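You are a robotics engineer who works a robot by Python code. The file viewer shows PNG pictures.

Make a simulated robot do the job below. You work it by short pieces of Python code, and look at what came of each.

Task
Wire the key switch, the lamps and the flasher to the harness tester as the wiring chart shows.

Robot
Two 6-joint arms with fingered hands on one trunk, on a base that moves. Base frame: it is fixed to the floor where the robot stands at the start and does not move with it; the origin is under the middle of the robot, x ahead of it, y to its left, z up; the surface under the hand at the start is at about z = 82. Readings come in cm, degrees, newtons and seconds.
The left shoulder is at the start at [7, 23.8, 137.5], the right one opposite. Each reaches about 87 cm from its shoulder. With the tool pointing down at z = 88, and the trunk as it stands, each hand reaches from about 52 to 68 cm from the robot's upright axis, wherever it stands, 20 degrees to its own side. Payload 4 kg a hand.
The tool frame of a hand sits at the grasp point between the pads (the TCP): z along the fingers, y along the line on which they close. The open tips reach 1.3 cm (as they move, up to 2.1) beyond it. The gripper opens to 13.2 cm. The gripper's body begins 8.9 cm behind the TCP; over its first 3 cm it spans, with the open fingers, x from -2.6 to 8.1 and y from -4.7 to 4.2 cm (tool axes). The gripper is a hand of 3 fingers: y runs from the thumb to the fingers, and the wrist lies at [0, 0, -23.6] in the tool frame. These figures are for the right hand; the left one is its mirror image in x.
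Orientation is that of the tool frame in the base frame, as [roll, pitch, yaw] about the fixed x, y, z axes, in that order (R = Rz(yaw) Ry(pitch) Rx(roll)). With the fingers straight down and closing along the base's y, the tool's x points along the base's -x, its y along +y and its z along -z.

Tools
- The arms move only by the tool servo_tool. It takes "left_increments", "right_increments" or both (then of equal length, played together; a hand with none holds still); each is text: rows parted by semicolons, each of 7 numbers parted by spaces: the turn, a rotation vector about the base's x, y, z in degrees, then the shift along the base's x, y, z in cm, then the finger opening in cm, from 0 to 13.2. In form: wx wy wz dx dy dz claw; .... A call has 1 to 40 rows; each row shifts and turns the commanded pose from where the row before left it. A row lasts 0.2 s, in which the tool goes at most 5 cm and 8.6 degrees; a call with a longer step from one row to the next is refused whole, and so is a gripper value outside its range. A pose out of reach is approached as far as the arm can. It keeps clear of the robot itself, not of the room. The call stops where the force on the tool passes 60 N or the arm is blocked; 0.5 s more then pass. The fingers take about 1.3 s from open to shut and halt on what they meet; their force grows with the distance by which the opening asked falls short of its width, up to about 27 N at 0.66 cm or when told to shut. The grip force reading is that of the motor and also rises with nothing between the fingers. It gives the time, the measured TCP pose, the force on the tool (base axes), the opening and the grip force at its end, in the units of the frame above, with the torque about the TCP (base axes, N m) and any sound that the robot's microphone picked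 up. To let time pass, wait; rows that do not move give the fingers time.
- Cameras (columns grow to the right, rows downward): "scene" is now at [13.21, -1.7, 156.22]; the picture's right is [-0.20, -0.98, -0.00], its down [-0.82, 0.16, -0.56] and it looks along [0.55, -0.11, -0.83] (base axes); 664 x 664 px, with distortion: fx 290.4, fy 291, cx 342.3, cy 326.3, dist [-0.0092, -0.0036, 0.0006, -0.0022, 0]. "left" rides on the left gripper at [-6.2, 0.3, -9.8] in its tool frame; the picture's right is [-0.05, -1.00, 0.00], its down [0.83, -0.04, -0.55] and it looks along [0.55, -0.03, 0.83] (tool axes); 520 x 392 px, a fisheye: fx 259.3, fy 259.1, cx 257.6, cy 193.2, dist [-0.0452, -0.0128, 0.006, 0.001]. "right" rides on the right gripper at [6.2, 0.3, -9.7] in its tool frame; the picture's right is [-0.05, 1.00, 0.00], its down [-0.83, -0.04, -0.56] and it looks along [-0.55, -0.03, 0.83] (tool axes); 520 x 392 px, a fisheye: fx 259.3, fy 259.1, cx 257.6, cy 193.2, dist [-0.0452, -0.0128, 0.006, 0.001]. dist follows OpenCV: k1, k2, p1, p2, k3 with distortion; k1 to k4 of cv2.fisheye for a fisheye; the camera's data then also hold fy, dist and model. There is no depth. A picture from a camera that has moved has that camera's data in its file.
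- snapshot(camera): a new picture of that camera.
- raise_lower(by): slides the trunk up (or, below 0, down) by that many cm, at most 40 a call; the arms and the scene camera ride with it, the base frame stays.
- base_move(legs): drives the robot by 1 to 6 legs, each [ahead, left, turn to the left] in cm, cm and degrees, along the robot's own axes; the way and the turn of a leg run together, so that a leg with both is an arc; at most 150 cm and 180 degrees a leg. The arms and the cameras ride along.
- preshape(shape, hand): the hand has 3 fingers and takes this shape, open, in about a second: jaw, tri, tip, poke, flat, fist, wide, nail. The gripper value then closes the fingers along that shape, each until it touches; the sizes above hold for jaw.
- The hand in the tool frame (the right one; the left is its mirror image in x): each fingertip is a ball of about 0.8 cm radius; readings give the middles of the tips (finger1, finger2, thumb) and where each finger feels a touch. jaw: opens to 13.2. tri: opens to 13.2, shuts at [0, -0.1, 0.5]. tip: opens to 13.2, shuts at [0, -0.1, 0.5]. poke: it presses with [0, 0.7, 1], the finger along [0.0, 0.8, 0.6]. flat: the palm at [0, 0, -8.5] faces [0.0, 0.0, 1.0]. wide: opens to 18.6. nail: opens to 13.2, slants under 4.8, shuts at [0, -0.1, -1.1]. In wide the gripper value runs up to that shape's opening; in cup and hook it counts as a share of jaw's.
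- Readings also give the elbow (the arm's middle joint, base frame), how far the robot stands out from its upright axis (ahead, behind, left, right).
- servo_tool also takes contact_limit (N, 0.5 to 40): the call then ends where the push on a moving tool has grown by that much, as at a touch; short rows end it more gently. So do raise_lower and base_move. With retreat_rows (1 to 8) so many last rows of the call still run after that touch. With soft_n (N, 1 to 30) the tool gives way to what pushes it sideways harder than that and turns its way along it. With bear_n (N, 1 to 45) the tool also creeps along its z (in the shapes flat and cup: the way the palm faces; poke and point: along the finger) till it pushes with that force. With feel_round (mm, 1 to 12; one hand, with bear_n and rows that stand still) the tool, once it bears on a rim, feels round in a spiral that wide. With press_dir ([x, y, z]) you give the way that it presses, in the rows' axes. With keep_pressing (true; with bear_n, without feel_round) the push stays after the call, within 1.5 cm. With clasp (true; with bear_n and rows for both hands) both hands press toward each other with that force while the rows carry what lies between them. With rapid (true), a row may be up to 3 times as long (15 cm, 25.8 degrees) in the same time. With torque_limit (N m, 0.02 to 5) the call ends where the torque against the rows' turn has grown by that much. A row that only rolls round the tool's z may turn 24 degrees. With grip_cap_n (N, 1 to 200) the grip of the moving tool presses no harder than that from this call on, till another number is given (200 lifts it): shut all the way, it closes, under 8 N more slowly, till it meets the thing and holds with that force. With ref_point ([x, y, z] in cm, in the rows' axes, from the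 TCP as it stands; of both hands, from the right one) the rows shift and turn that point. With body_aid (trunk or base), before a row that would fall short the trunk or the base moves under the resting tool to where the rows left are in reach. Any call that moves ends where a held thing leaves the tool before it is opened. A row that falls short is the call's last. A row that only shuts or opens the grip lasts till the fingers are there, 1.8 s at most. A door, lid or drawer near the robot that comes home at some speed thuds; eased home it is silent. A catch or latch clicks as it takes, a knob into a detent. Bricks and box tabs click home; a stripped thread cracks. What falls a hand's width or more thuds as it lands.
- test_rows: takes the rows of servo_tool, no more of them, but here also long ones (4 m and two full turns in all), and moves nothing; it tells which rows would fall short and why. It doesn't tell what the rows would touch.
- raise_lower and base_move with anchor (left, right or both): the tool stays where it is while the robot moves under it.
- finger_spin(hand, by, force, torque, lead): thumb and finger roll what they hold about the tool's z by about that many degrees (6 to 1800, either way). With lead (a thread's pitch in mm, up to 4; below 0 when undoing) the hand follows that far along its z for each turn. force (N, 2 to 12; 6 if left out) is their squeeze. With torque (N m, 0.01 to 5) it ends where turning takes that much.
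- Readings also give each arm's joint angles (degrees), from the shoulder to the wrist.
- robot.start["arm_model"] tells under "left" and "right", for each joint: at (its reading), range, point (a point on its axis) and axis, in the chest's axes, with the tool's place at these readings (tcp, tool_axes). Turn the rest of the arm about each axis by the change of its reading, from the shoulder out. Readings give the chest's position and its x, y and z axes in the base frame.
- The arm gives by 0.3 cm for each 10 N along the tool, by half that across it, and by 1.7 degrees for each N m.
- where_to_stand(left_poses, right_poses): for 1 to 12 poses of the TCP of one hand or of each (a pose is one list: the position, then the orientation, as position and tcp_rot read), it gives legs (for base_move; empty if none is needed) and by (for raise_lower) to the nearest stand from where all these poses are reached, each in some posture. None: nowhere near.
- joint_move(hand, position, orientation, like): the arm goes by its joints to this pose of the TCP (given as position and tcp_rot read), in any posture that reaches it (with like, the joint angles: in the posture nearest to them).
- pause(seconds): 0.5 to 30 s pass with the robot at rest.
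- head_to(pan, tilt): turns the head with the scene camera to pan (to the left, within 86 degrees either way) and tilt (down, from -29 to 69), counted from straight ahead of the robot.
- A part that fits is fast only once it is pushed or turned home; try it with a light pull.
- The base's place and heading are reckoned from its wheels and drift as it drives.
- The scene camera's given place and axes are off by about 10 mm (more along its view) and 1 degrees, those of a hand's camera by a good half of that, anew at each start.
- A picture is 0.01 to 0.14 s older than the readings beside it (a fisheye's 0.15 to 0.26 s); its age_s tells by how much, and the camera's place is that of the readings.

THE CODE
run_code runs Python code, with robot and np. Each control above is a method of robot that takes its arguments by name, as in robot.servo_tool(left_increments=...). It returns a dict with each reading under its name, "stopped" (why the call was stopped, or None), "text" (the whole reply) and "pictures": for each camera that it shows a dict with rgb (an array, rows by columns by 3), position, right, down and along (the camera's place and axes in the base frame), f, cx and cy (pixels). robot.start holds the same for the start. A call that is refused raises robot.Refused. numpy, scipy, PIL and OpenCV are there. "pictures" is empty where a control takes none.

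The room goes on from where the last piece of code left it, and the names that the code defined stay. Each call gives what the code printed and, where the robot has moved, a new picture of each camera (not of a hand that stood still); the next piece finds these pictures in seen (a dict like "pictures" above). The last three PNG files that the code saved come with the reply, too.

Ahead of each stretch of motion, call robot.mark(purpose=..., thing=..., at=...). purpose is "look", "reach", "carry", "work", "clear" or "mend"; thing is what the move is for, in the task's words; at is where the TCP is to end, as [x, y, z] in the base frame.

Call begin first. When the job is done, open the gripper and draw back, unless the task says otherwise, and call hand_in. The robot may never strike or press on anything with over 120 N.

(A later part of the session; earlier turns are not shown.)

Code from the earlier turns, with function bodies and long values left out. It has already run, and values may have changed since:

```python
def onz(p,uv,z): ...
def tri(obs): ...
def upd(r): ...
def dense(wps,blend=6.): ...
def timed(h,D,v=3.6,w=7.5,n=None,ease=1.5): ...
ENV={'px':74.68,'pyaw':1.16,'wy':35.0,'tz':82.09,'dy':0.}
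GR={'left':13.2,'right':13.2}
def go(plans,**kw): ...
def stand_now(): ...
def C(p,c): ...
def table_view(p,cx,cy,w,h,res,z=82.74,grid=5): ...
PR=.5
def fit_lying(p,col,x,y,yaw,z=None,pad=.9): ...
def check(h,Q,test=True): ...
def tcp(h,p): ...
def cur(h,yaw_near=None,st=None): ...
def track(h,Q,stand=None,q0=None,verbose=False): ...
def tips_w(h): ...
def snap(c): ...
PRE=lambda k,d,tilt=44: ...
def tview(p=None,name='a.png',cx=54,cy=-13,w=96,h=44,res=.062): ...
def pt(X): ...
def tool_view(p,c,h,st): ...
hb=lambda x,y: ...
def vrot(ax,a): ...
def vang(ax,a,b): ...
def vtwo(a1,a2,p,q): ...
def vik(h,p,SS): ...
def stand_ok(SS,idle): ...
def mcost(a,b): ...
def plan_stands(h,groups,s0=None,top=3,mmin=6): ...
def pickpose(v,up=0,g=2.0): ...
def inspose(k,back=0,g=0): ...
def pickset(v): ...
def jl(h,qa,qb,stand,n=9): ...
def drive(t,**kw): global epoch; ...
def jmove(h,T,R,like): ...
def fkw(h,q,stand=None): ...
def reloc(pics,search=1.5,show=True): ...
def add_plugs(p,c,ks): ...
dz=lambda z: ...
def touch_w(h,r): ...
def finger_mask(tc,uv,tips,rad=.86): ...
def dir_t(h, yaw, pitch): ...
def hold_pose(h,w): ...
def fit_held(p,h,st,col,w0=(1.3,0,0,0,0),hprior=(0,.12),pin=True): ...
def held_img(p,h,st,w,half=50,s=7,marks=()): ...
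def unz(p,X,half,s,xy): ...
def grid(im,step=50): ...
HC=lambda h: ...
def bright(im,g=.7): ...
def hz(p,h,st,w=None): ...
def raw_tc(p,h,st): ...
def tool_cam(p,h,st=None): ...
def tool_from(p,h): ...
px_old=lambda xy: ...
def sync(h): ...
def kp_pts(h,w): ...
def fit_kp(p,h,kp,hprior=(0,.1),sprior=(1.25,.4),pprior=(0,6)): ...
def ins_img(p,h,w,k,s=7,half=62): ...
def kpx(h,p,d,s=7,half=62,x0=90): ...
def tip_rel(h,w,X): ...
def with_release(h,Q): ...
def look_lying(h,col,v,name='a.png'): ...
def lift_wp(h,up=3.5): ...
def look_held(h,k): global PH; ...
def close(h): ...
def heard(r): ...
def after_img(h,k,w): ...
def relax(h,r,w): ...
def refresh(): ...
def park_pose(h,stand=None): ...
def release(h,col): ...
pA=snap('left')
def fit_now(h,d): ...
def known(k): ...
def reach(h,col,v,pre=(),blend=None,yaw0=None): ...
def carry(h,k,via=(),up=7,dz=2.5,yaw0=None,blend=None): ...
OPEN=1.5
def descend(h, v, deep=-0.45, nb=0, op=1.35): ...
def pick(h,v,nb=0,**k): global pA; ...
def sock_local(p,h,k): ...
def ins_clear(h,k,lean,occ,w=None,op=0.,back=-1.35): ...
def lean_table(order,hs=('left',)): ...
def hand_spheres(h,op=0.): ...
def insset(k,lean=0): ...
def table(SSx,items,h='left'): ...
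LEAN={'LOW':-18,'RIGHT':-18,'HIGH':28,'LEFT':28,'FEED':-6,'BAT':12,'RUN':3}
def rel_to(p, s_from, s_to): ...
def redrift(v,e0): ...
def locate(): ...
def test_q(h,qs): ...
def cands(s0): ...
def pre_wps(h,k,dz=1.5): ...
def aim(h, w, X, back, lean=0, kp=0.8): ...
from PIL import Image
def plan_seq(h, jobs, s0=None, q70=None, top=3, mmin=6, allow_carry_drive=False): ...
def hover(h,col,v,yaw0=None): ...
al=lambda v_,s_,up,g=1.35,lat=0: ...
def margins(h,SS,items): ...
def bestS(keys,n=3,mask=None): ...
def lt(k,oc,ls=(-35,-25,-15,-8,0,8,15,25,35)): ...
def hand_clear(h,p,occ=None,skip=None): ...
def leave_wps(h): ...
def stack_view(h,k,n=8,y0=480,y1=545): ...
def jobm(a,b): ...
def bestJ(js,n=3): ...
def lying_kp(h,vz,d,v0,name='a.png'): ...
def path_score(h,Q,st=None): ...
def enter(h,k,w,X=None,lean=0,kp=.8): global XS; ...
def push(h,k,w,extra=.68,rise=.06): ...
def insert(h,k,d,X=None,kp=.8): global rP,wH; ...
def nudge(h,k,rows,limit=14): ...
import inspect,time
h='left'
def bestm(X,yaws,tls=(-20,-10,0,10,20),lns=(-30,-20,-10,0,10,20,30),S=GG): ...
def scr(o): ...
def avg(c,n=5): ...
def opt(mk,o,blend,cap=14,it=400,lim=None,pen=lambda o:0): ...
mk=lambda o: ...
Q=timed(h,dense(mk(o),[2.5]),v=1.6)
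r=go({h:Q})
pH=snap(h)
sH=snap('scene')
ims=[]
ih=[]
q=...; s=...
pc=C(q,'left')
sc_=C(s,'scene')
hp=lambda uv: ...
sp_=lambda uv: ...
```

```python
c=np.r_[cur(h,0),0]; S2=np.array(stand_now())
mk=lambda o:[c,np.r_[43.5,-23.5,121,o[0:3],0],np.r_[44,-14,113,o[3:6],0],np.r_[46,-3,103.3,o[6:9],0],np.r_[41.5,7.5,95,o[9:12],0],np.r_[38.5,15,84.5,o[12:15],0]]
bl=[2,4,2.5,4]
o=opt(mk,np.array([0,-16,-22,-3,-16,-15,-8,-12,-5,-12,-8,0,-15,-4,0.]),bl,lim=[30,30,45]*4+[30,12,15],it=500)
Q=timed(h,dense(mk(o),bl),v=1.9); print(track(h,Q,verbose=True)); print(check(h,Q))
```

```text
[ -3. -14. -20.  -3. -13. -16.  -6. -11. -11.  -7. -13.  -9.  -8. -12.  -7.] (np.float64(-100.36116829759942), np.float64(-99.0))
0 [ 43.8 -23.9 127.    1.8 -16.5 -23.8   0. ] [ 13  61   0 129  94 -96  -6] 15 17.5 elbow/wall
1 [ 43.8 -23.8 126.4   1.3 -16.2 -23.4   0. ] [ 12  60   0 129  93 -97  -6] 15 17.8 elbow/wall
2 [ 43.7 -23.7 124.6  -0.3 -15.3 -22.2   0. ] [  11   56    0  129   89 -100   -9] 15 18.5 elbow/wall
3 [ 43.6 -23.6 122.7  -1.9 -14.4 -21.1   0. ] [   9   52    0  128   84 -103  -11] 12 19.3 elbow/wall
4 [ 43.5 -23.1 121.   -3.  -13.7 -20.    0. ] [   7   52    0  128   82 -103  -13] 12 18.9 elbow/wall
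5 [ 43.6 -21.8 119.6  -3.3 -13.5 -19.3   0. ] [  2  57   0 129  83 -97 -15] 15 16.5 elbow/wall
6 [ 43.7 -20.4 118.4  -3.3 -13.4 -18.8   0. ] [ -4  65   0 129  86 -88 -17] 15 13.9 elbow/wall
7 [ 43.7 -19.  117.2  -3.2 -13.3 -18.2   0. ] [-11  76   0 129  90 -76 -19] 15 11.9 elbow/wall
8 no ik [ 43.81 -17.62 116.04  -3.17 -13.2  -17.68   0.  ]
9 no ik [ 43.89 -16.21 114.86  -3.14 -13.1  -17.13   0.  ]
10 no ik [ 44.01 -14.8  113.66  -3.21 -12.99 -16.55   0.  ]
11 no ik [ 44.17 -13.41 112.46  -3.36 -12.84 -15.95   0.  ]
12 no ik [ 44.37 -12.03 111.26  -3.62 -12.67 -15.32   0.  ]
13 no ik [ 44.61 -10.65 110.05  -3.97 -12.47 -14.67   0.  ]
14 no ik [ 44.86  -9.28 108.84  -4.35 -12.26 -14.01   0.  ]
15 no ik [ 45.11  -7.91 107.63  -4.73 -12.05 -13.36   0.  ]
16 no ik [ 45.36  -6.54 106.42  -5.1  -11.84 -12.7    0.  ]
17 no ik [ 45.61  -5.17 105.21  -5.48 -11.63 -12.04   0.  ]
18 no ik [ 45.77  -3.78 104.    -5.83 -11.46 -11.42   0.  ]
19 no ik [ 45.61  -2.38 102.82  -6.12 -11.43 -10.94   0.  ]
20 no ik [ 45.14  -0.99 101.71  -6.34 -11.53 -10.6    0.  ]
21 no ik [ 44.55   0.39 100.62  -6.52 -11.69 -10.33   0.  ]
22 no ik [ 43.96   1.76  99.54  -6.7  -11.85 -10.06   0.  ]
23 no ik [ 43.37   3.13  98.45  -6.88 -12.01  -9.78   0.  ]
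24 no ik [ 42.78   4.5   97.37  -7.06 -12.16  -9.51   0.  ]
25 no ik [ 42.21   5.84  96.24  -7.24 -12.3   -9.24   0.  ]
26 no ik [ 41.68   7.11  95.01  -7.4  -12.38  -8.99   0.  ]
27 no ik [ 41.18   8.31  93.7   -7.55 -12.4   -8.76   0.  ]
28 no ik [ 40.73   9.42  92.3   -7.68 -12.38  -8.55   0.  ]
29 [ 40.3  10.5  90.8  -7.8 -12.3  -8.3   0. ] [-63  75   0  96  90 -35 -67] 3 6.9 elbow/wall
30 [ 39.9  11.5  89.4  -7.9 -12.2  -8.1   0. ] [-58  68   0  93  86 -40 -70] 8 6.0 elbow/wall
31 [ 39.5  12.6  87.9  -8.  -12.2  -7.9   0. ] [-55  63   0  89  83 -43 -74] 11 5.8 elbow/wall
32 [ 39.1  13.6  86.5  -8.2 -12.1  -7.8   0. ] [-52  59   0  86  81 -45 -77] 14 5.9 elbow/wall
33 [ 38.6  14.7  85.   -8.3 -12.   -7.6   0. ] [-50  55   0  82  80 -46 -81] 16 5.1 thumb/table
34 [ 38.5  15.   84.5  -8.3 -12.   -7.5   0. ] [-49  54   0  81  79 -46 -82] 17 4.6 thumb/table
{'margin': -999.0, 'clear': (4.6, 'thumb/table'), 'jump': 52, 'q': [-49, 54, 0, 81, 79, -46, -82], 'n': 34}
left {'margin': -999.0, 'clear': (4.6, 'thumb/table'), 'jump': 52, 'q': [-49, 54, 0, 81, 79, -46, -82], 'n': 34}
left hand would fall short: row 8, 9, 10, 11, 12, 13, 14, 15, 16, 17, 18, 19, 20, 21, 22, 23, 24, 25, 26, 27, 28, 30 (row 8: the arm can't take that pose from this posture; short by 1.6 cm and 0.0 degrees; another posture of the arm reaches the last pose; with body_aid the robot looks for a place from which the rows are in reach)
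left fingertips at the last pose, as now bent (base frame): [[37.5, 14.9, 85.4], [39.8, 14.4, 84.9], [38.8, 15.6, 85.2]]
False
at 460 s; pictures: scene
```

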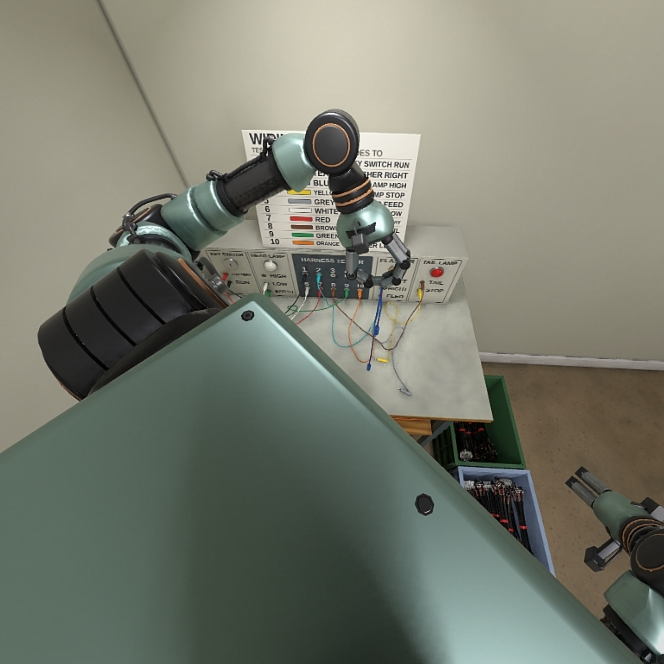

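```python
for X in ([43.5,-23.5,121],[44,-14,113],[45,-8,108],[46,-3,103.3],[41.5,7.5,95],[38.5,15,84.5]):
    print(X)
    for tl in (-30,-20,-10,0): print('  ',tl,[int(vik(h,np.r_[X,-5,tl,ln],S2[None])[0][0]) for ln in (-20,-10,0,10,20,30,40)])
o=opt(mk,np.array([0,-16,-15,-3,-18,5,-5,-15,15,-8,-10,20,-10,-4,10.]),bl,lim=[30,30,45]*4+[30,15,20],it=600)
Q=timed(h,dense(mk(o),bl),v=1.9); print(track(h,Q,verbose=True)); print(check(h,Q))
```

```text
[43.5, -23.5, 121]
   -30 [-3, -18, -32, -43, -50, -53, -51]
   -20 [4, -16, -33, -44, -48, -47, -43]
   -10 [11, -16, -34, -43, -42, -37, -33]
   0 [4, -17, -34, -36, -30, -24, -19]
[44, -14, 113]
   -30 [30, 8, -9, -24, -36, -43, -45]
   -20 [-99, 22, -2, -22, -35, -40, -40]
   -10 [-99, -99, 5, -20, -33, -35, -31]
   0 [-99, -99, 7, -18, -28, -25, -19]
[45, -8, 108]
   -30 [-99, 26, 6, -9, -22, -31, -36]
   -20 [-99, -99, 24, -2, -19, -29, -33]
   -10 [-99, -99, -99, 5, -16, -26, -27]
   0 [-99, -99, -99, 11, -12, -20, -18]
[46, -3, 103.3]
   -30 [29, 31, 16, 1, -11, -20, -26]
   -20 [-99, -99, 32, 12, -5, -17, -23]
   -10 [-99, -99, -99, 25, 0, -13, -18]
   0 [-99, -99, -99, 17, 6, -7, -11]
[41.5, 7.5, 95]
   -30 [19, 21, 26, 25, 12, 1, -6]
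   -20 [-99, -99, -99, 21, 22, 7, -2]
   -10 [-99, -99, -99, 3, 23, 13, 2]
   0 [-99, -99, -99, -99, 16, 18, 8]
[38.5, 15, 84.5]
   -30 [20, 27, 32, 33, 27, 20, 15]
   -20 [26, 23, 24, 27, 32, 26, 19]
   -10 [15, 13, 14, 18, 24, 30, 25]
   0 [8, 6, 7, 12, 18, 24, 30]
[  9. -17. -20.   9. -16.  -4.   8. -15.  12.   9. -14.  14.   7. -15.  15.] (np.float64(11.784691234973234), np.float64(14.030158988925706))
0 [ 43.8 -23.9 127.    1.8 -16.5 -23.8   0. ] [ 13  61   0 129  94 -96  -6] 15 17.5 elbow/wall
1 [ 43.8 -23.8 126.4   2.5 -16.6 -23.4   0. ] [ 12  61   0 129  94 -96  -6] 15 17.4 elbow/wall
2 [ 43.7 -23.7 124.6   4.6 -16.8 -22.3   0. ] [  9  60   0 129  90 -95  -5] 15 17.1 elbow/wall
3 [ 43.6 -23.6 122.7   6.7 -17.1 -21.2   0. ] [  6  58   0 129  87 -95  -4] 15 16.9 elbow/wall
4 [ 43.5 -23.1 121.    8.2 -17.2 -19.7   0. ] [  3  58   0 129  85 -94  -4] 15 16.5 elbow/wall
5 [ 43.6 -21.9 119.6   8.6 -17.1 -17.4   0. ] [  0  60   0 129  84 -93  -4] 15 15.5 elbow/wall
6 [ 43.7 -20.4 118.4   8.7 -16.9 -15.    0. ] [ -2  62   0 129  85 -91  -5] 15 14.5 elbow/wall
7 [ 43.7 -19.  117.2   8.7 -16.7 -12.5   0. ] [ -5  65   0 128  84 -90  -5] 16 13.7 elbow/wall
8 [ 43.8 -17.6 116.1   8.7 -16.6 -10.1   0. ] [ -8  67   0 127  84 -89  -6] 17 13.0 elbow/wall
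9 [ 43.9 -16.2 114.9   8.8 -16.4  -7.7   0. ] [-10  68   0 127  84 -89  -6] 17 12.4 elbow/wall
10 [ 44.  -14.8 113.7   8.8 -16.2  -5.3   0. ] [-13  70   0 126  83 -88  -7] 18 12.0 elbow/wall
11 [ 44.2 -13.4 112.5   8.7 -16.1  -3.1   0. ] [-15  70   0 125  82 -88  -8] 19 11.7 elbow/wall
12 [ 44.4 -12.  111.3   8.6 -15.9  -1.    0. ] [-17  71   0 124  81 -88  -9] 20 11.4 elbow/wall
13 [ 44.6 -10.7 110.1   8.5 -15.8   0.9   0. ] [-18  70   0 122  79 -88 -11] 22 11.2 elbow/wall
14 [ 44.9  -9.3 108.8   8.4 -15.6   2.9   0. ] [-20  69   0 121  77 -89 -12] 23 11.1 elbow/wall
15 [ 45.1  -7.9 107.6   8.3 -15.5   4.9   0. ] [-21  68   0 119  75 -90 -14] 25 11.0 elbow/wall
16 [ 45.4  -6.5 106.4   8.1 -15.4   6.9   0. ] [-21  67   0 117  73 -92 -15] 23 10.9 elbow/wall
17 [ 45.6  -5.2 105.2   8.  -15.2   8.8   0. ] [-22  65   0 115  70 -93 -17] 22 10.9 elbow/wall
18 [ 45.8  -3.8 104.    7.9 -15.1  10.7   0. ] [-22  63   0 113  68 -95 -19] 20 10.9 elbow/wall
19 [ 45.6  -2.4 102.8   7.9 -14.9  11.9   0. ] [-24  63   0 112  67 -93 -20] 22 10.5 elbow/wall
20 [ 45.1  -1.  101.7   8.  -14.8  12.4   0. ] [-28  65   0 111  67 -89 -20] 26 9.9 elbow/wall
21 [ 44.6   0.4 100.6   8.2 -14.7  12.8   0. ] [-32  67   0 111  67 -85 -20] 30 9.3 elbow/wall
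22 [ 44.    1.8  99.5   8.3 -14.6  13.1   0. ] [-35  69   0 110  68 -81 -20] 31 8.9 elbow/wall
23 [ 43.4   3.1  98.5   8.5 -14.5  13.4   0. ] [-39  70   0 110  67 -78 -21] 27 8.6 elbow/wall
24 [ 42.8   4.5  97.4   8.6 -14.4  13.7   0. ] [-41  70   0 109  67 -75 -21] 25 8.2 elbow/wall
25 [ 42.2   5.8  96.2   8.7 -14.3  14.1   0. ] [-43  69   0 107  66 -73 -22] 23 7.9 elbow/wall
26 [ 41.7   7.1  95.    8.7 -14.2  14.3   0. ] [-44  67   0 106  64 -72 -24] 22 7.6 elbow/wall
27 [ 41.2   8.3  93.7   8.6 -14.3  14.5   0. ] [-44  65   0 104  62 -72 -26] 22 7.4 elbow/wall
28 [ 40.7   9.4  92.3   8.4 -14.3  14.7   0. ] [-44  62   0 101  60 -72 -29] 22 7.3 elbow/wall
29 [ 40.3  10.5  90.8   8.1 -14.5  14.9   0. ] [-43  58   0  98  57 -72 -32] 23 7.4 elbow/wall
30 [ 39.9  11.5  89.4   7.8 -14.6  15.    0. ] [-42  55   0  95  55 -72 -35] 24 7.6 elbow/wall
31 [ 39.5  12.6  87.9   7.5 -14.7  15.1   0. ] [-41  52   0  92  53 -71 -38] 25 7.1 fin/table
32 [ 39.1  13.6  86.5   7.2 -14.8  15.3   0. ] [-40  50   0  89  52 -70 -41] 26 5.6 fin/table
33 [ 38.6  14.7  85.    6.9 -15.   15.4   0. ] [-39  47   0  85  50 -69 -44] 27 4.1 fin/table
34 [ 38.5  15.   84.5   6.8 -15.   15.4   0. ] [-38  47   0  84  50 -69 -45] 28 3.6 fin/table
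{'margin': 14.7, 'clear': (3.6, 'fin/table'), 'jump': 4, 'q': [-38, 47, 0, 84, 50, -69, -45], 'n': 34}
left {'margin': 14.7, 'clear': (3.6, 'fin/table'), 'jump': 4, 'q': [-38, 47, 0, 84, 50, -69, -45], 'n': 34}
True
at 460 s; pictures: scene
```

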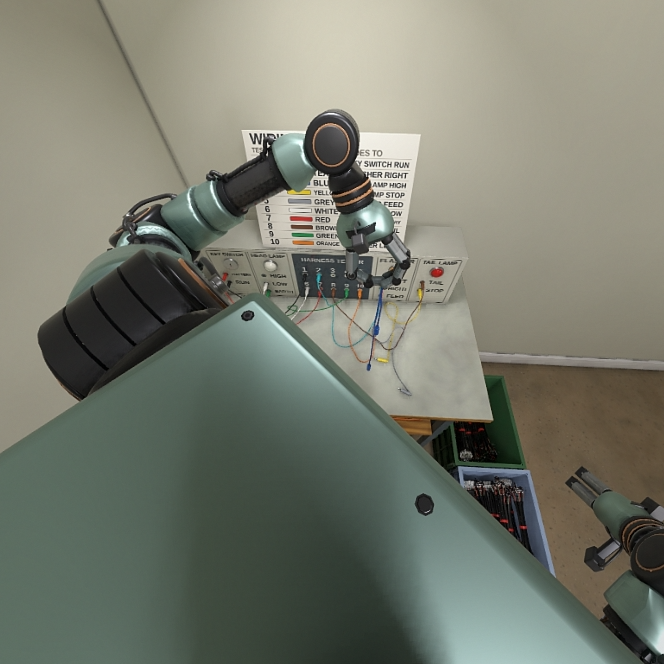

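```python
W=mk(o); oD=o
Q=timed(h,dense([W[0],W[1],W[2],W[2]+(W[3]-W[2])*.88],[2,4]),v=1.9); assert check(h,Q)
robot.mark(purpose='mend',thing='blue lead',at=tcp(h,W[-1]).tolist())
r=go({h:Q}); print(r[h+'_force'],heard(r)); time.sleep(.5)
pH=snap(h); sH=snap('scene')
im,f_=table_view(C(pH,'left'),48,-8,56,36,0.05,z=82.4); Image.fromarray(bright(im)).save('a.png'); tview(sH,name='b.png',cx=50,cy=-12,w=56,h=36,res=.05)
```

```text
left {'margin': 14.7, 'clear': (10.9, 'elbow/wall'), 'jump': 3, 'q': [-22, 64, 0, 114, 69, -94, -18], 'n': 18}
t 464.2 stopped None stand [ -2.21 -17.08 -41.58 147.82]
  left [ 45.85  -4.37 104.34   8.08 -14.83   9.96] F [-0.5, -0.5, -0.2] T [-0.02, 0.0, 0.01] gap 0.0 gf 6.2 q [-23.5, 66.1, 0.0, 114.2, 70.1, -91.7, -17.5]
[-0.5, -0.5, -0.2] []
at 465 s; pictures: scene, left, a.png, b.png
```

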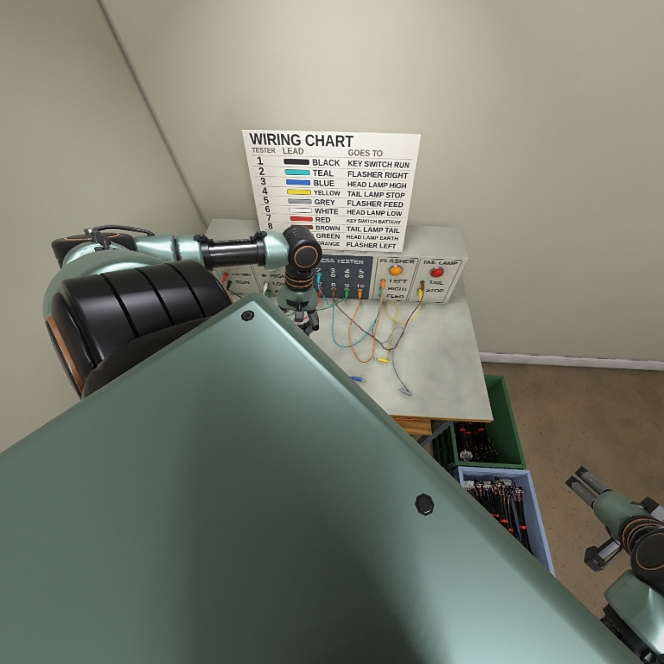

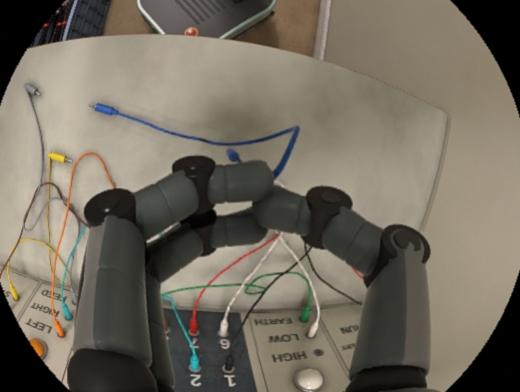

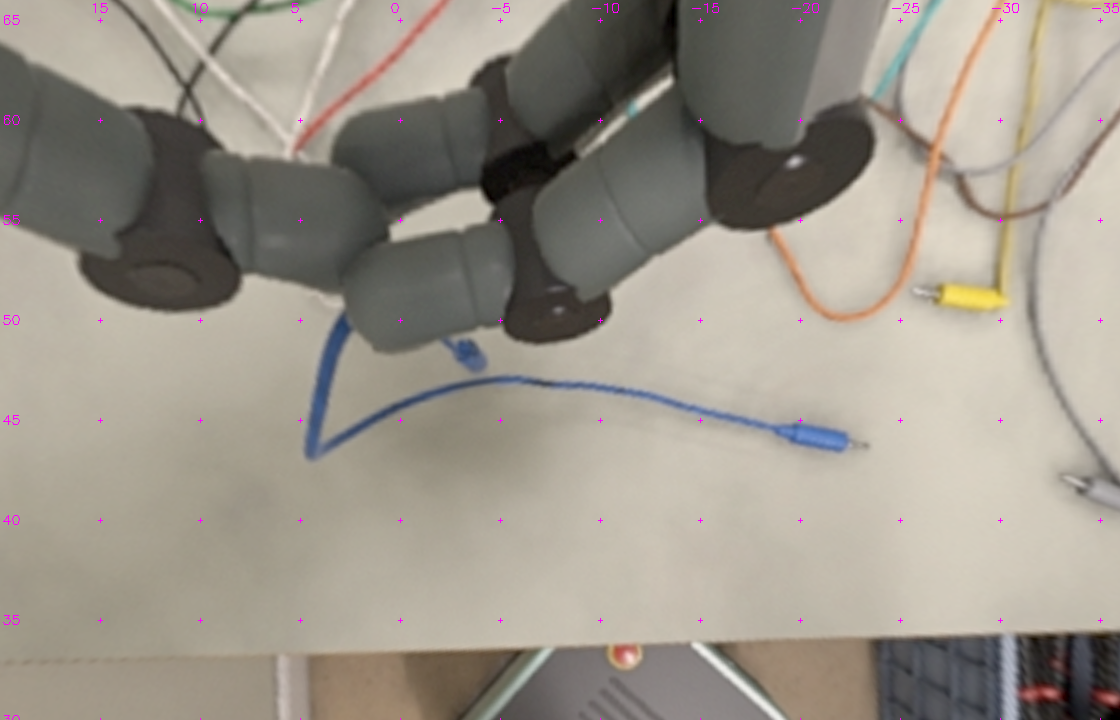

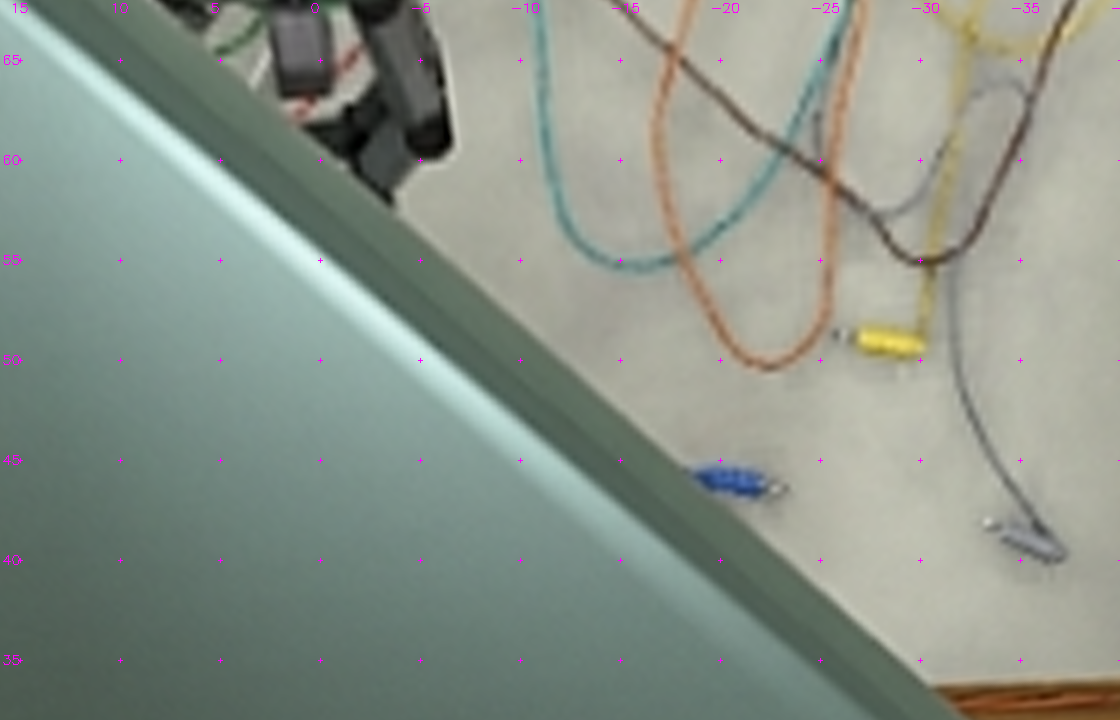

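```python
c=np.r_[cur(h,0),0]
W=[c,np.r_[48.6,-4.8,104,8,-15,8,0],np.r_[48.4,-4,102.3,8,-15,9,0],np.r_[43,6.5,95,6,-14,14,0],np.r_[38.2,16,84.5,2,-14,15,0]]
Q=timed(h,dense(W,[1,1,4]),v=1.7); assert check(h,Q)
robot.mark(purpose='mend',thing='blue lead',at=tcp(h,W[-1]).tolist())
r=go({h:Q}); print(r[h+'_force'],heard(r))
pH=snap(h); im,f_=table_view(C(pH,'left'),48,4,56,36,0.05,z=82.4); Image.fromarray(bright(im)).save('a.png'); tview(name='b.png',cx=50,cy=-12,w=56,h=36,res=.05)
```

```text
left {'margin': 18.3, 'clear': (3.7, 'fin/table'), 'jump': 3, 'q': [-41, 47, 0, 86, 48, -66, -48], 'n': 21}
t 472.4 stopped None stand [ -2.31 -17.09 -41.58 147.74]
  left [ 38.17  16.02  84.7    1.92 -14.3   15.04] F [-0.2, 0.4, 1.1] T [0.02, 0.01, -0.02] gap 0.0 gf 6.1 q [-41.6, 48.1, 0.0, 85.6, 48.7, -66.2, -47.7]
[-0.2, 0.4, 1.1] []
at 473 s; pictures: scene, left, a.png, b.png
```

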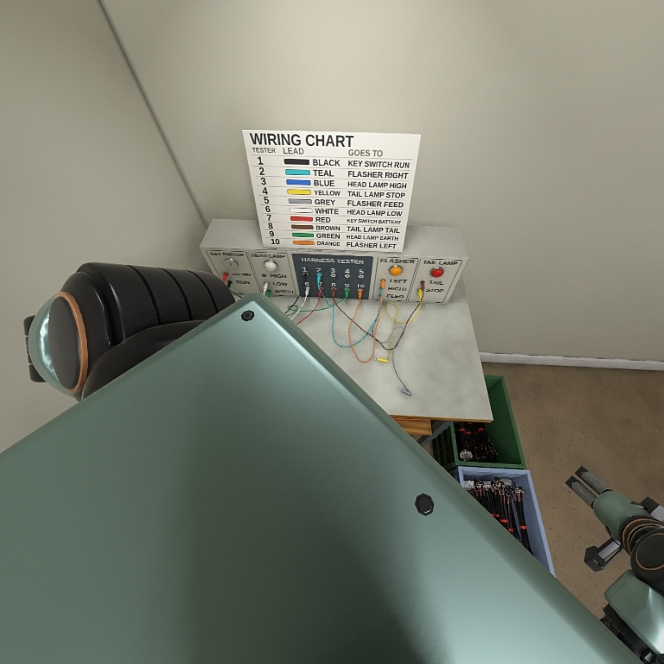

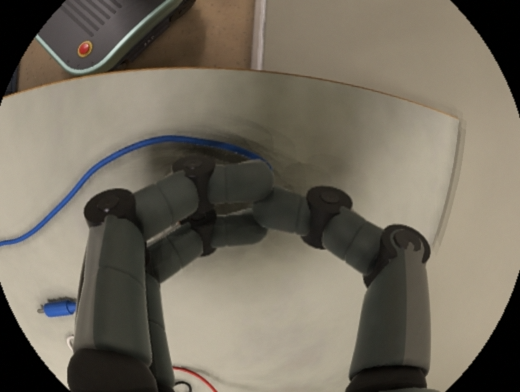

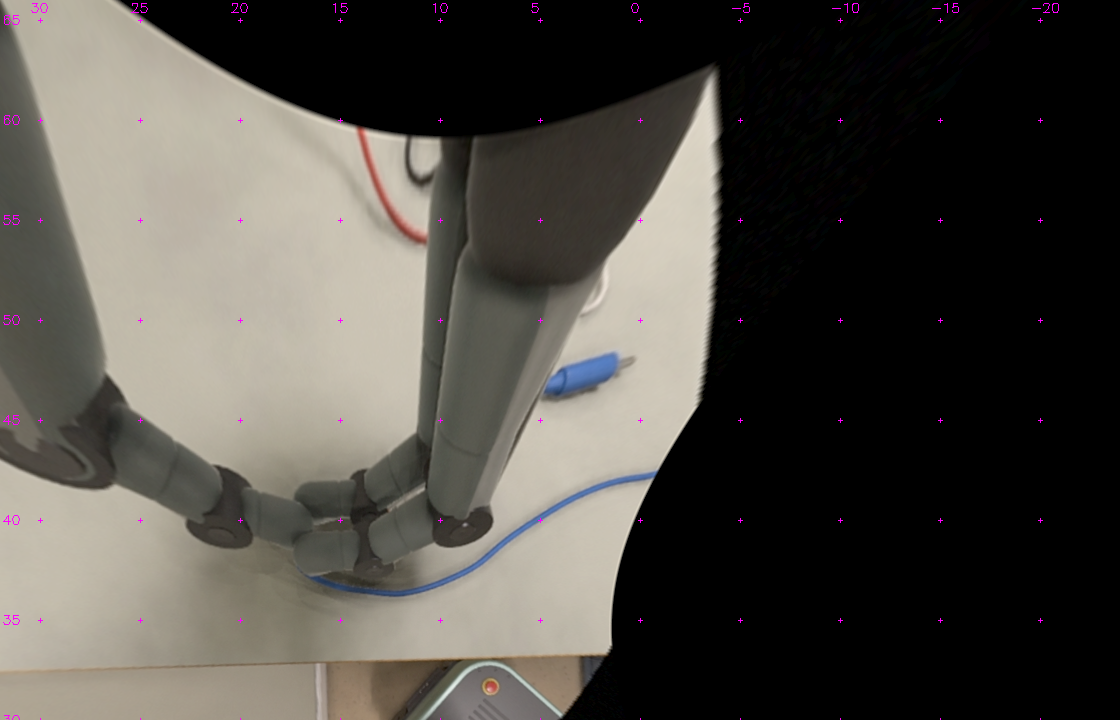

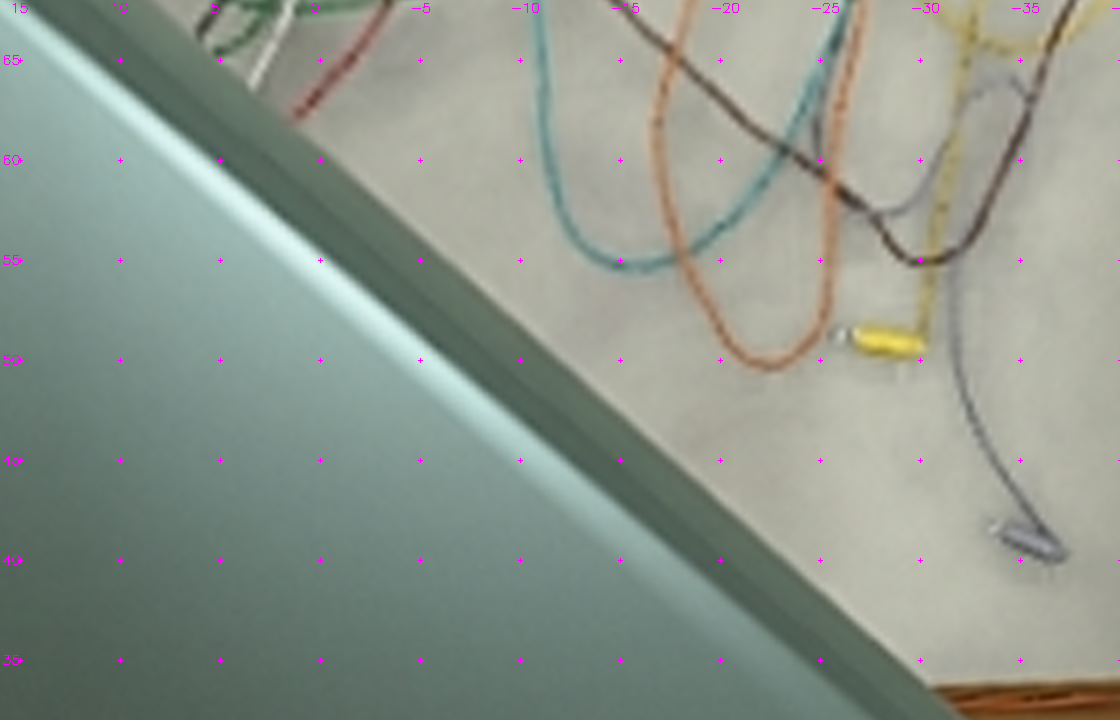

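```python
vA,qq=fit_lying(C(pH,h),'blue',47.5,2.2,-72); print(vA,qq)
vA=np.array([47.5,2.2,-72.]) if np.hypot(*(vA[:2]-[47.5,2.2]))>1 else vA
print([np.round(vik(h,p,S2[None])[0][0]) for p in pickset(vA)+[pickpose(vA,2.6)]])
c=np.r_[cur(h,0),OPEN]; g=pickpose(vA,2.6,OPEN)
W=[c,c+[0,0,3.5,-6,1,-1,0],g+[-1,2,3.5,14,-6,0,0],g]
Q=timed(h,dense(W,[2,3]),v=3.2); print(track(h,Q,verbose=True)); print(check(h,Q))
```

```text
[ 47.21   2.75 -72.13] 0.9136131161462239
[np.float64(31.0), np.float64(17.0), np.float64(26.0)]
0 [ 38.2  16.   84.7   1.9 -14.3  15.    1.5] [-41  48   0  86  48 -67 -47] 25 3.9 fin/table
1 [ 38.2  16.   85.7   0.2 -14.   14.8   1.5] [-44  50   0  89  49 -66 -46] 22 4.9 fin/table
2 [ 38.4  15.7  88.1  -5.8 -12.8  13.6   1.5] [-51  57   0  96  50 -62 -44] 15 6.1 elbow/wall
3 [ 39.3  14.5  88.3 -12.  -10.8  12.    1.5] [-51  57   0  98  47 -60 -48] 15 6.0 elbow/wall
4 [ 40.2  13.3  88.3 -18.3  -8.9  10.4   1.5] [-51  57   0 100  45 -58 -52] 15 6.0 elbow/wall
5 [ 41.1  12.1  88.3 -24.6  -6.9   8.7   1.5] [-51  57   0 101  43 -56 -56] 15 6.0 elbow/wall
6 [ 42.   10.9  88.4 -30.9  -5.    7.1   1.5] [-51  58   0 101  42 -54 -62] 15 6.1 elbow/wall
7 [ 42.9   9.7  88.4 -37.3  -3.    5.4   1.5] [-51  58   0 102  42 -51 -68] 15 6.1 elbow/wall
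8 [ 43.9   8.4  88.5 -43.8  -1.    3.7   1.5] [-50  58   0 101  44 -49 -76] 16 6.3 elbow/wall
9 [ 44.8   7.2  88.5 -50.3   1.1   2.    1.5] [-49  58   0 100  47 -47 -85] 17 6.4 elbow/wall
10 [ 45.7   6.   88.4 -56.8   3.2   0.5   1.5] [-47  58   0  99  50 -45 -95] 19 6.7 elbow/wall
11 [ 46.3   4.9  87.3 -63.4   5.8   0.    1.5] [ -43   54    0   96   52  -45 -107] 23 7.4 elbow/wall
12 [ 46.8   4.   85.6 -70.    8.6   0.    1.5] [ -40   50    0   91   55  -44 -121] 26 6.2 fin/table
13 [ 46.9   3.7  85.1 -72.1   9.5   0.    1.5] [ -38   48    0   89   56  -43 -126] 28 5.6 fin/table
{'margin': 14.9, 'clear': (4.9, 'fin/table'), 'jump': 14, 'q': [-38, 48, 0, 89, 56, -43, -126], 'n': 13}
left {'margin': 14.9, 'clear': (4.9, 'fin/table'), 'jump': 14, 'q': [-38, 48, 0, 89, 56, -43, -126], 'n': 13}
True
at 473 s; pictures: scene
```

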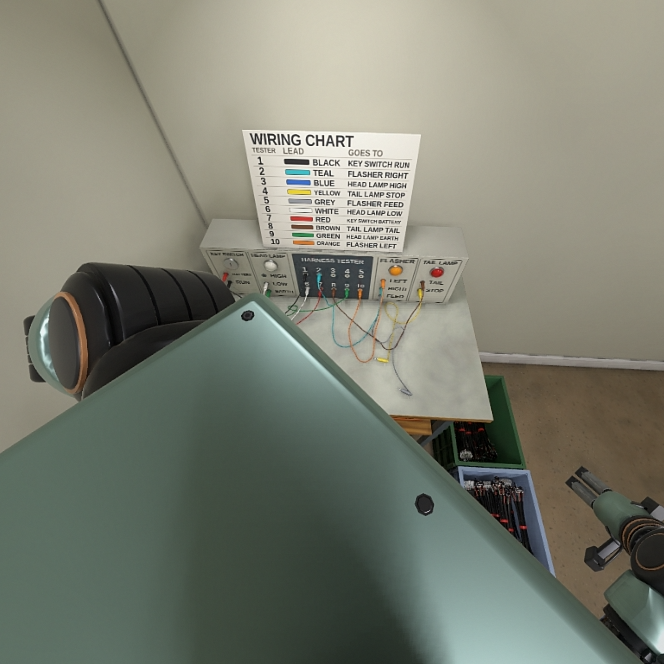

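```python
robot.mark(purpose='clear',thing='blue lead',at=tcp(h,W[1]).tolist())
r=upd(robot.servo_tool(left_increments='0 0 0 0 0 0 1.9')); GR[h]=1.9; print(r[h+'_fingertips'],r.get(h+'_touch')); sync(h)
c=np.r_[cur(h,0),1.9]; W=[c,c+[0,0,3.2,-6,1,-1,0],g+[-1,2,3.2,14,-6,0,0],g]
Q=timed(h,dense(W,[2,3]),v=3.2); assert check(h,Q)
robot.mark(purpose='reach',thing='blue lead',at=tcp(h,pickpose(vA)).tolist())
r=go({h:Q}); v=look_lying(h,'blue',vA)
```

```text
[[-1.18, 1.76, -1.06], [1.21, 1.83, -1.04], [-0.02, -1.79, -1.14]] None
left {'margin': 16.1, 'clear': (4.8, 'fin/table'), 'jump': 13, 'q': [-38, 48, 0, 89, 56, -43, -126], 'n': 13}
t 477.9 stopped None stand [ -2.29 -17.11 -41.58 147.74]
  left [ 46.62   3.62  85.14 -72.34  10.1   -0.2 ] F [0.4, 0.2, 0.3] T [-0.01, -0.04, 0.04] gap 1.5 gf 0.1 q [-39.7, 49.0, 0.0, 89.9, 56.9, -42.0, -126.4]
plug [ 47.92   2.09 -88.08] q 0.91 moved [  0.71  -0.65 -15.95]
at 478 s; pictures: scene, left, a.png
```

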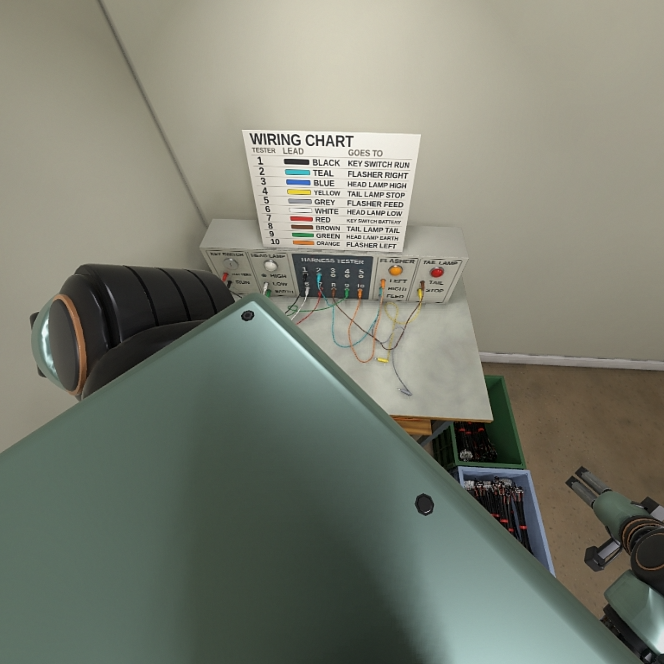

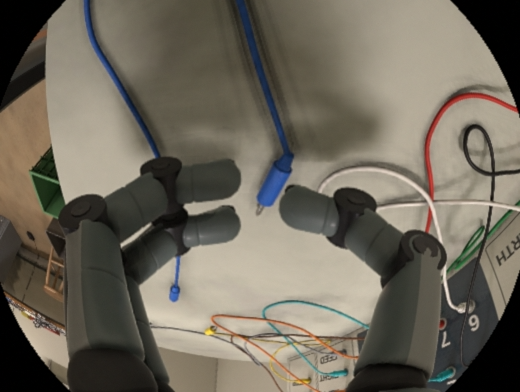

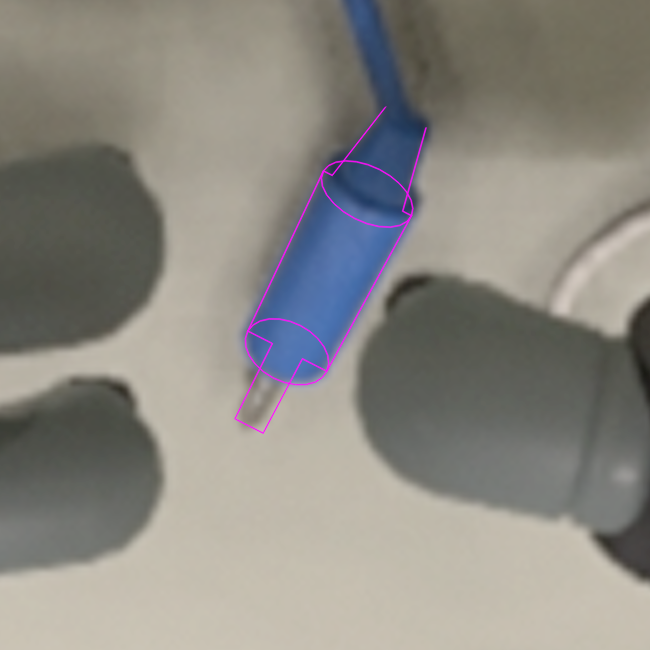

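```python
pc=C(snap(h),h); cz=np.r_[v[:2],ENV['tz']+PR+.8]; print(onz(pc,unz(pc,cz,65,5,(556,300)),82.2))
print([np.round(vik(h,p,S2[None])[0][0]) for p in pickset(v)+[pickpose(v,2.6)]])
c=np.r_[cur(h,-80),OPEN]; g=pickpose(v,2.1,OPEN); Q=timed(h,dense([c,g]),v=2); assert check(h,Q); go({h:Q}); v=look_lying(h,'blue',v)
```

```text
[50.62  2.49 82.2 ]
[np.float64(21.0), np.float64(21.0), np.float64(27.0)]
left {'margin': 24.9, 'clear': (5.1, 'fin/table'), 'jump': 8, 'q': [-34, 47, 0, 85, 59, -48, -147], 'n': 4}
t 479.0 stopped None stand [ -2.27 -17.11 -41.58 147.74]
  left [ 47.64   3.44  84.61 -87.97   9.6   -0.39] F [-0.5, 0.3, 0.0] T [-0.01, 0.02, -0.03] gap 1.5 gf 0.0 q [-34.9, 47.8, 0.0, 85.4, 60.8, -46.8, -147.4]
plug [ 47.97   2.14 -88.83] q 0.91 moved [ 0.04  0.05 -0.75]
at 479 s; pictures: scene, left, a.png
```

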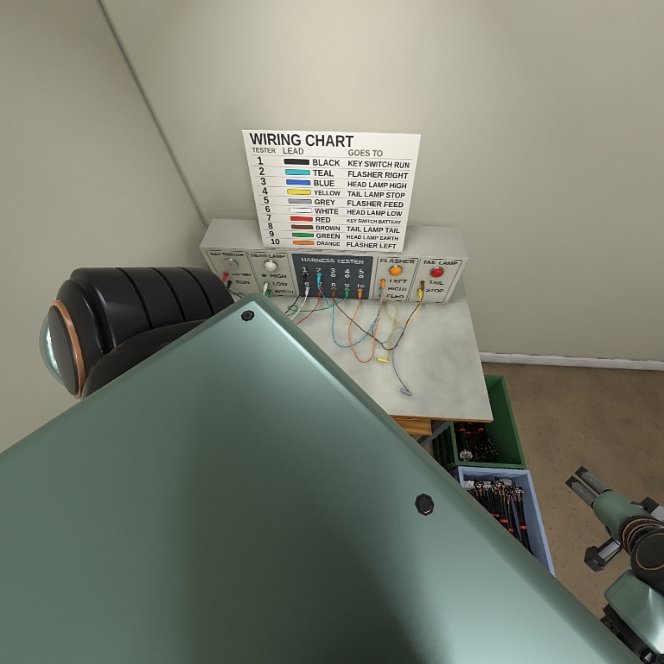

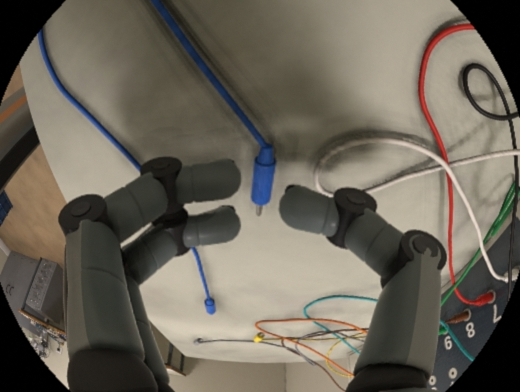

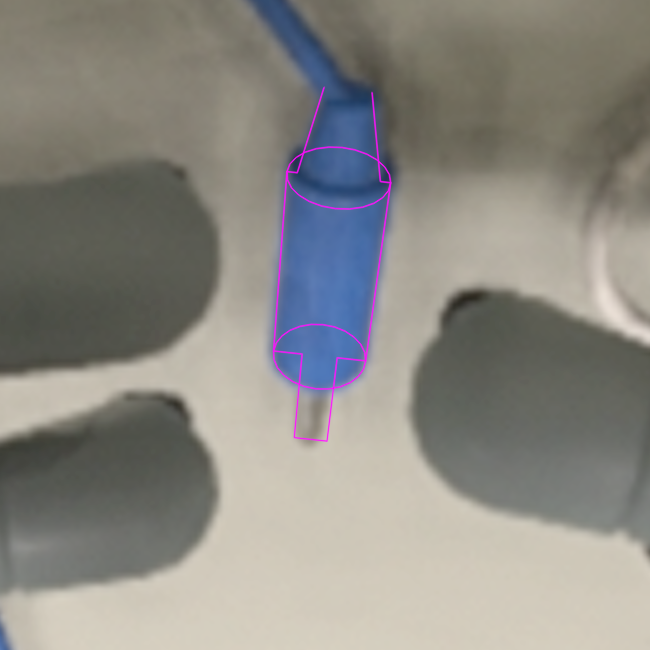

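```python
pick(h,v,nb=.8)
Image.fromarray(bright(pA['rgb'][110:280,170:380])).resize((1050,850),Image.BICUBIC).save('a.png')
k='3'; LEAN['3']=14
s=np.r_[cur(h,-88),0]; print(s,pre_wps(h,k,2.5))
via=[np.array([54,-5,95,-45,8,3,0.])]
Q=timed(h,dense([s,s+[0,0,5,0,0,0,0]]+via+pre_wps(h,k,2.5),[3,8,4]),v=3.2); print(track(h,Q,verbose=True),path_score(h,Q))
```

```text
t 480.9 stopped None stand [ -2.43 -17.13 -41.58 147.85]
  left [ 47.65   3.19  82.28 -88.84   9.11   2.86] F [-1.2, 0.8, 9.6] T [0.2, 0.14, 0.03] gap 1.34 gf 0.0 q [-32.3, 42.6, 0.0, 81.5, 55.2, -44.3, -150.5]
  off [-0.09 -0.03 -0.19 -0.01 -0.37  0.15] tips z [82.89 83.01 83.04] touch [[46.0, 4.76, 82.12], None, None]
  closed [[-1.23, 1.05, -1.32], [1.23, 1.01, -1.07], [0.03, -1.09, -1.24]] F [-2.2, 0.6, 7.9] gf 8.3 [[46.5, 4.63, 82.22], [47.15, 2.34, 82.83], [47.94, 3.09, 82.88]]
[ 47.62   3.03  82.33 -88.82   9.25   2.84   0.  ] [array([ 63.88, -10.71,  97.31,  -2.93,   8.1 ,  10.47,   0.  ]), array([ 68.88, -10.6 ,  94.81,  -2.93,   8.1 ,  13.97,   0.  ])]
0 [ 47.6   3.   82.3 -88.8   9.2   2.8   0. ] [ -32   42    0   82   54  -45 -150] 22 2.7 fin/table
1 [ 47.6   3.   83.4 -88.8   9.2   2.8   0. ] [ -33   44    0   84   55  -45 -148] 24 3.7 fin/table
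2 [ 47.7   2.9  86.5 -88.1   9.2   2.8   0. ] [ -38   51    0   91   56  -44 -140] 28 6.8 fin/table
3 [ 48.7   1.7  88.6 -81.7   9.    2.9   0. ] [ -39   54    0   96   54  -45 -127] 27 8.1 elbow/wall
4 [ 49.7   0.4  89.9 -74.4   8.8   2.9   0. ] [ -38   55    0   98   52  -48 -116] 28 8.4 elbow/wall
5 [ 50.8  -1.   91.1 -67.1   8.6   2.9   0. ] [ -36   55    0  100   49  -51 -106] 30 8.8 elbow/wall
6 [ 51.8  -2.3  92.4 -59.8   8.4   2.9   0. ] [-33  55   0 102  47 -56 -97] 33 9.4 elbow/wall
7 [ 53.   -3.6  93.6 -52.5   8.2   3.1   0. ] [-30  54   0 103  45 -60 -88] 36 10.2 elbow/wall
8 [ 54.3  -4.8  94.6 -45.2   8.1   3.6   0. ] [-25  52   0 103  43 -65 -82] 41 11.3 elbow/wall
9 [ 55.7  -5.9  95.3 -37.9   8.    4.4   0. ] [-20  48   0 102  39 -71 -76] 42 13.0 elbow/wall
10 [ 57.4  -6.9  95.8 -30.7   8.    5.5   0. ] [-15  45   0 100  35 -76 -71] 39 14.0 thumb/panel
11 [ 59.1  -7.9  96.2 -23.5   8.1   6.8   0. ] [ -9  41   0  97  31 -81 -67] 34 12.8 thumb/panel
12 [ 60.7  -8.9  96.6 -16.3   8.1   8.1   0. ] [ -3  37   0  93  26 -86 -63] 29 11.7 palm-/panel
13 [62.4 -9.9 97.  -9.1  8.1  9.4  0. ] [  3  34   0  88  21 -89 -59] 26 10.2 palm-/panel
14 [ 65.1 -10.6  96.6  -3.4   8.1  11.3   0. ] [ 10  30   0  79  16 -90 -58] 25 7.6 palm-/panel
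15 [ 67.9 -10.6  95.3  -2.9   8.1  13.3   0. ] [ 17  28   0  68  11 -87 -62] 28 4.7 palm-/panel
16 [ 68.9 -10.6  94.8  -2.9   8.1  14.    0. ] [ 19  27   0  64   9 -85 -63] 30 3.8 palm-/panel
{'margin': 24.3, 'clear': (3.7, 'fin/table'), 'jump': 13, 'q': [19, 27, 0, 64, 9, -85, -63], 'n': 16} 24.163623131016664
at 482 s; pictures: scene, left, a.png
```

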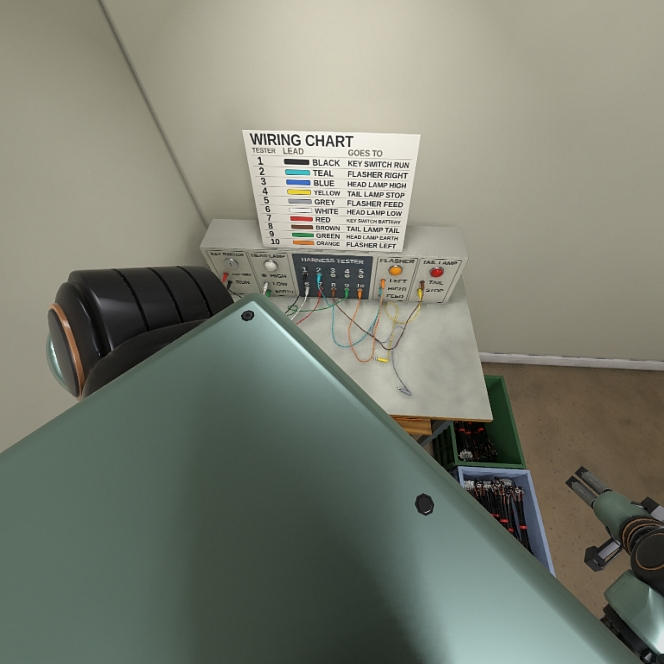

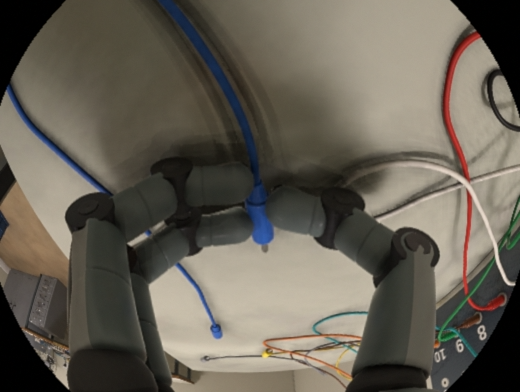

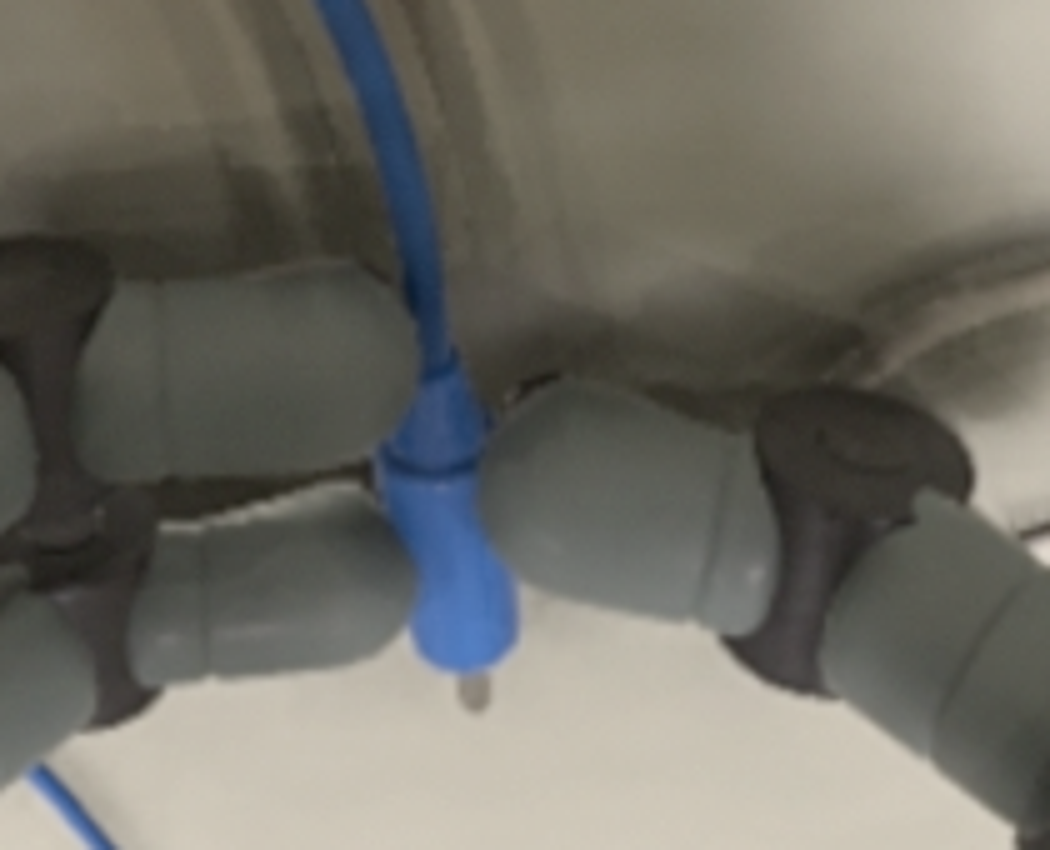

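```python
carry(h,k,via=via,up=5,dz=2.5,yaw0=-88,blend=[3,8,4]); stack_view(h,k)
```

```text
left {'margin': 24.3, 'clear': (3.7, 'fin/table'), 'jump': 13, 'q': [19, 27, 0, 64, 9, -85, -63], 'n': 16}
t 485.7 stopped None stand [ -2.27 -17.24 -41.58 147.72]
  left [ 68.96 -10.26  94.39  -2.98   7.84  14.07] F [1.0, 0.4, -0.2] T [0.03, -0.01, 0.01] gap 0.23 gf 10.8 q [18.5, 27.7, 0.0, 64.5, 10.0, -85.1, -62.5]
[[-1.23, 0.94, -1.06], [1.21, 0.99, -1.02], [0.0, -1.02, -1.2]] [[-1.09, 0.38, -0.81], [0.94, 0.42, -0.66], [0.1, -0.33, -0.78]] []
at 487 s; pictures: scene, left, a.png
```

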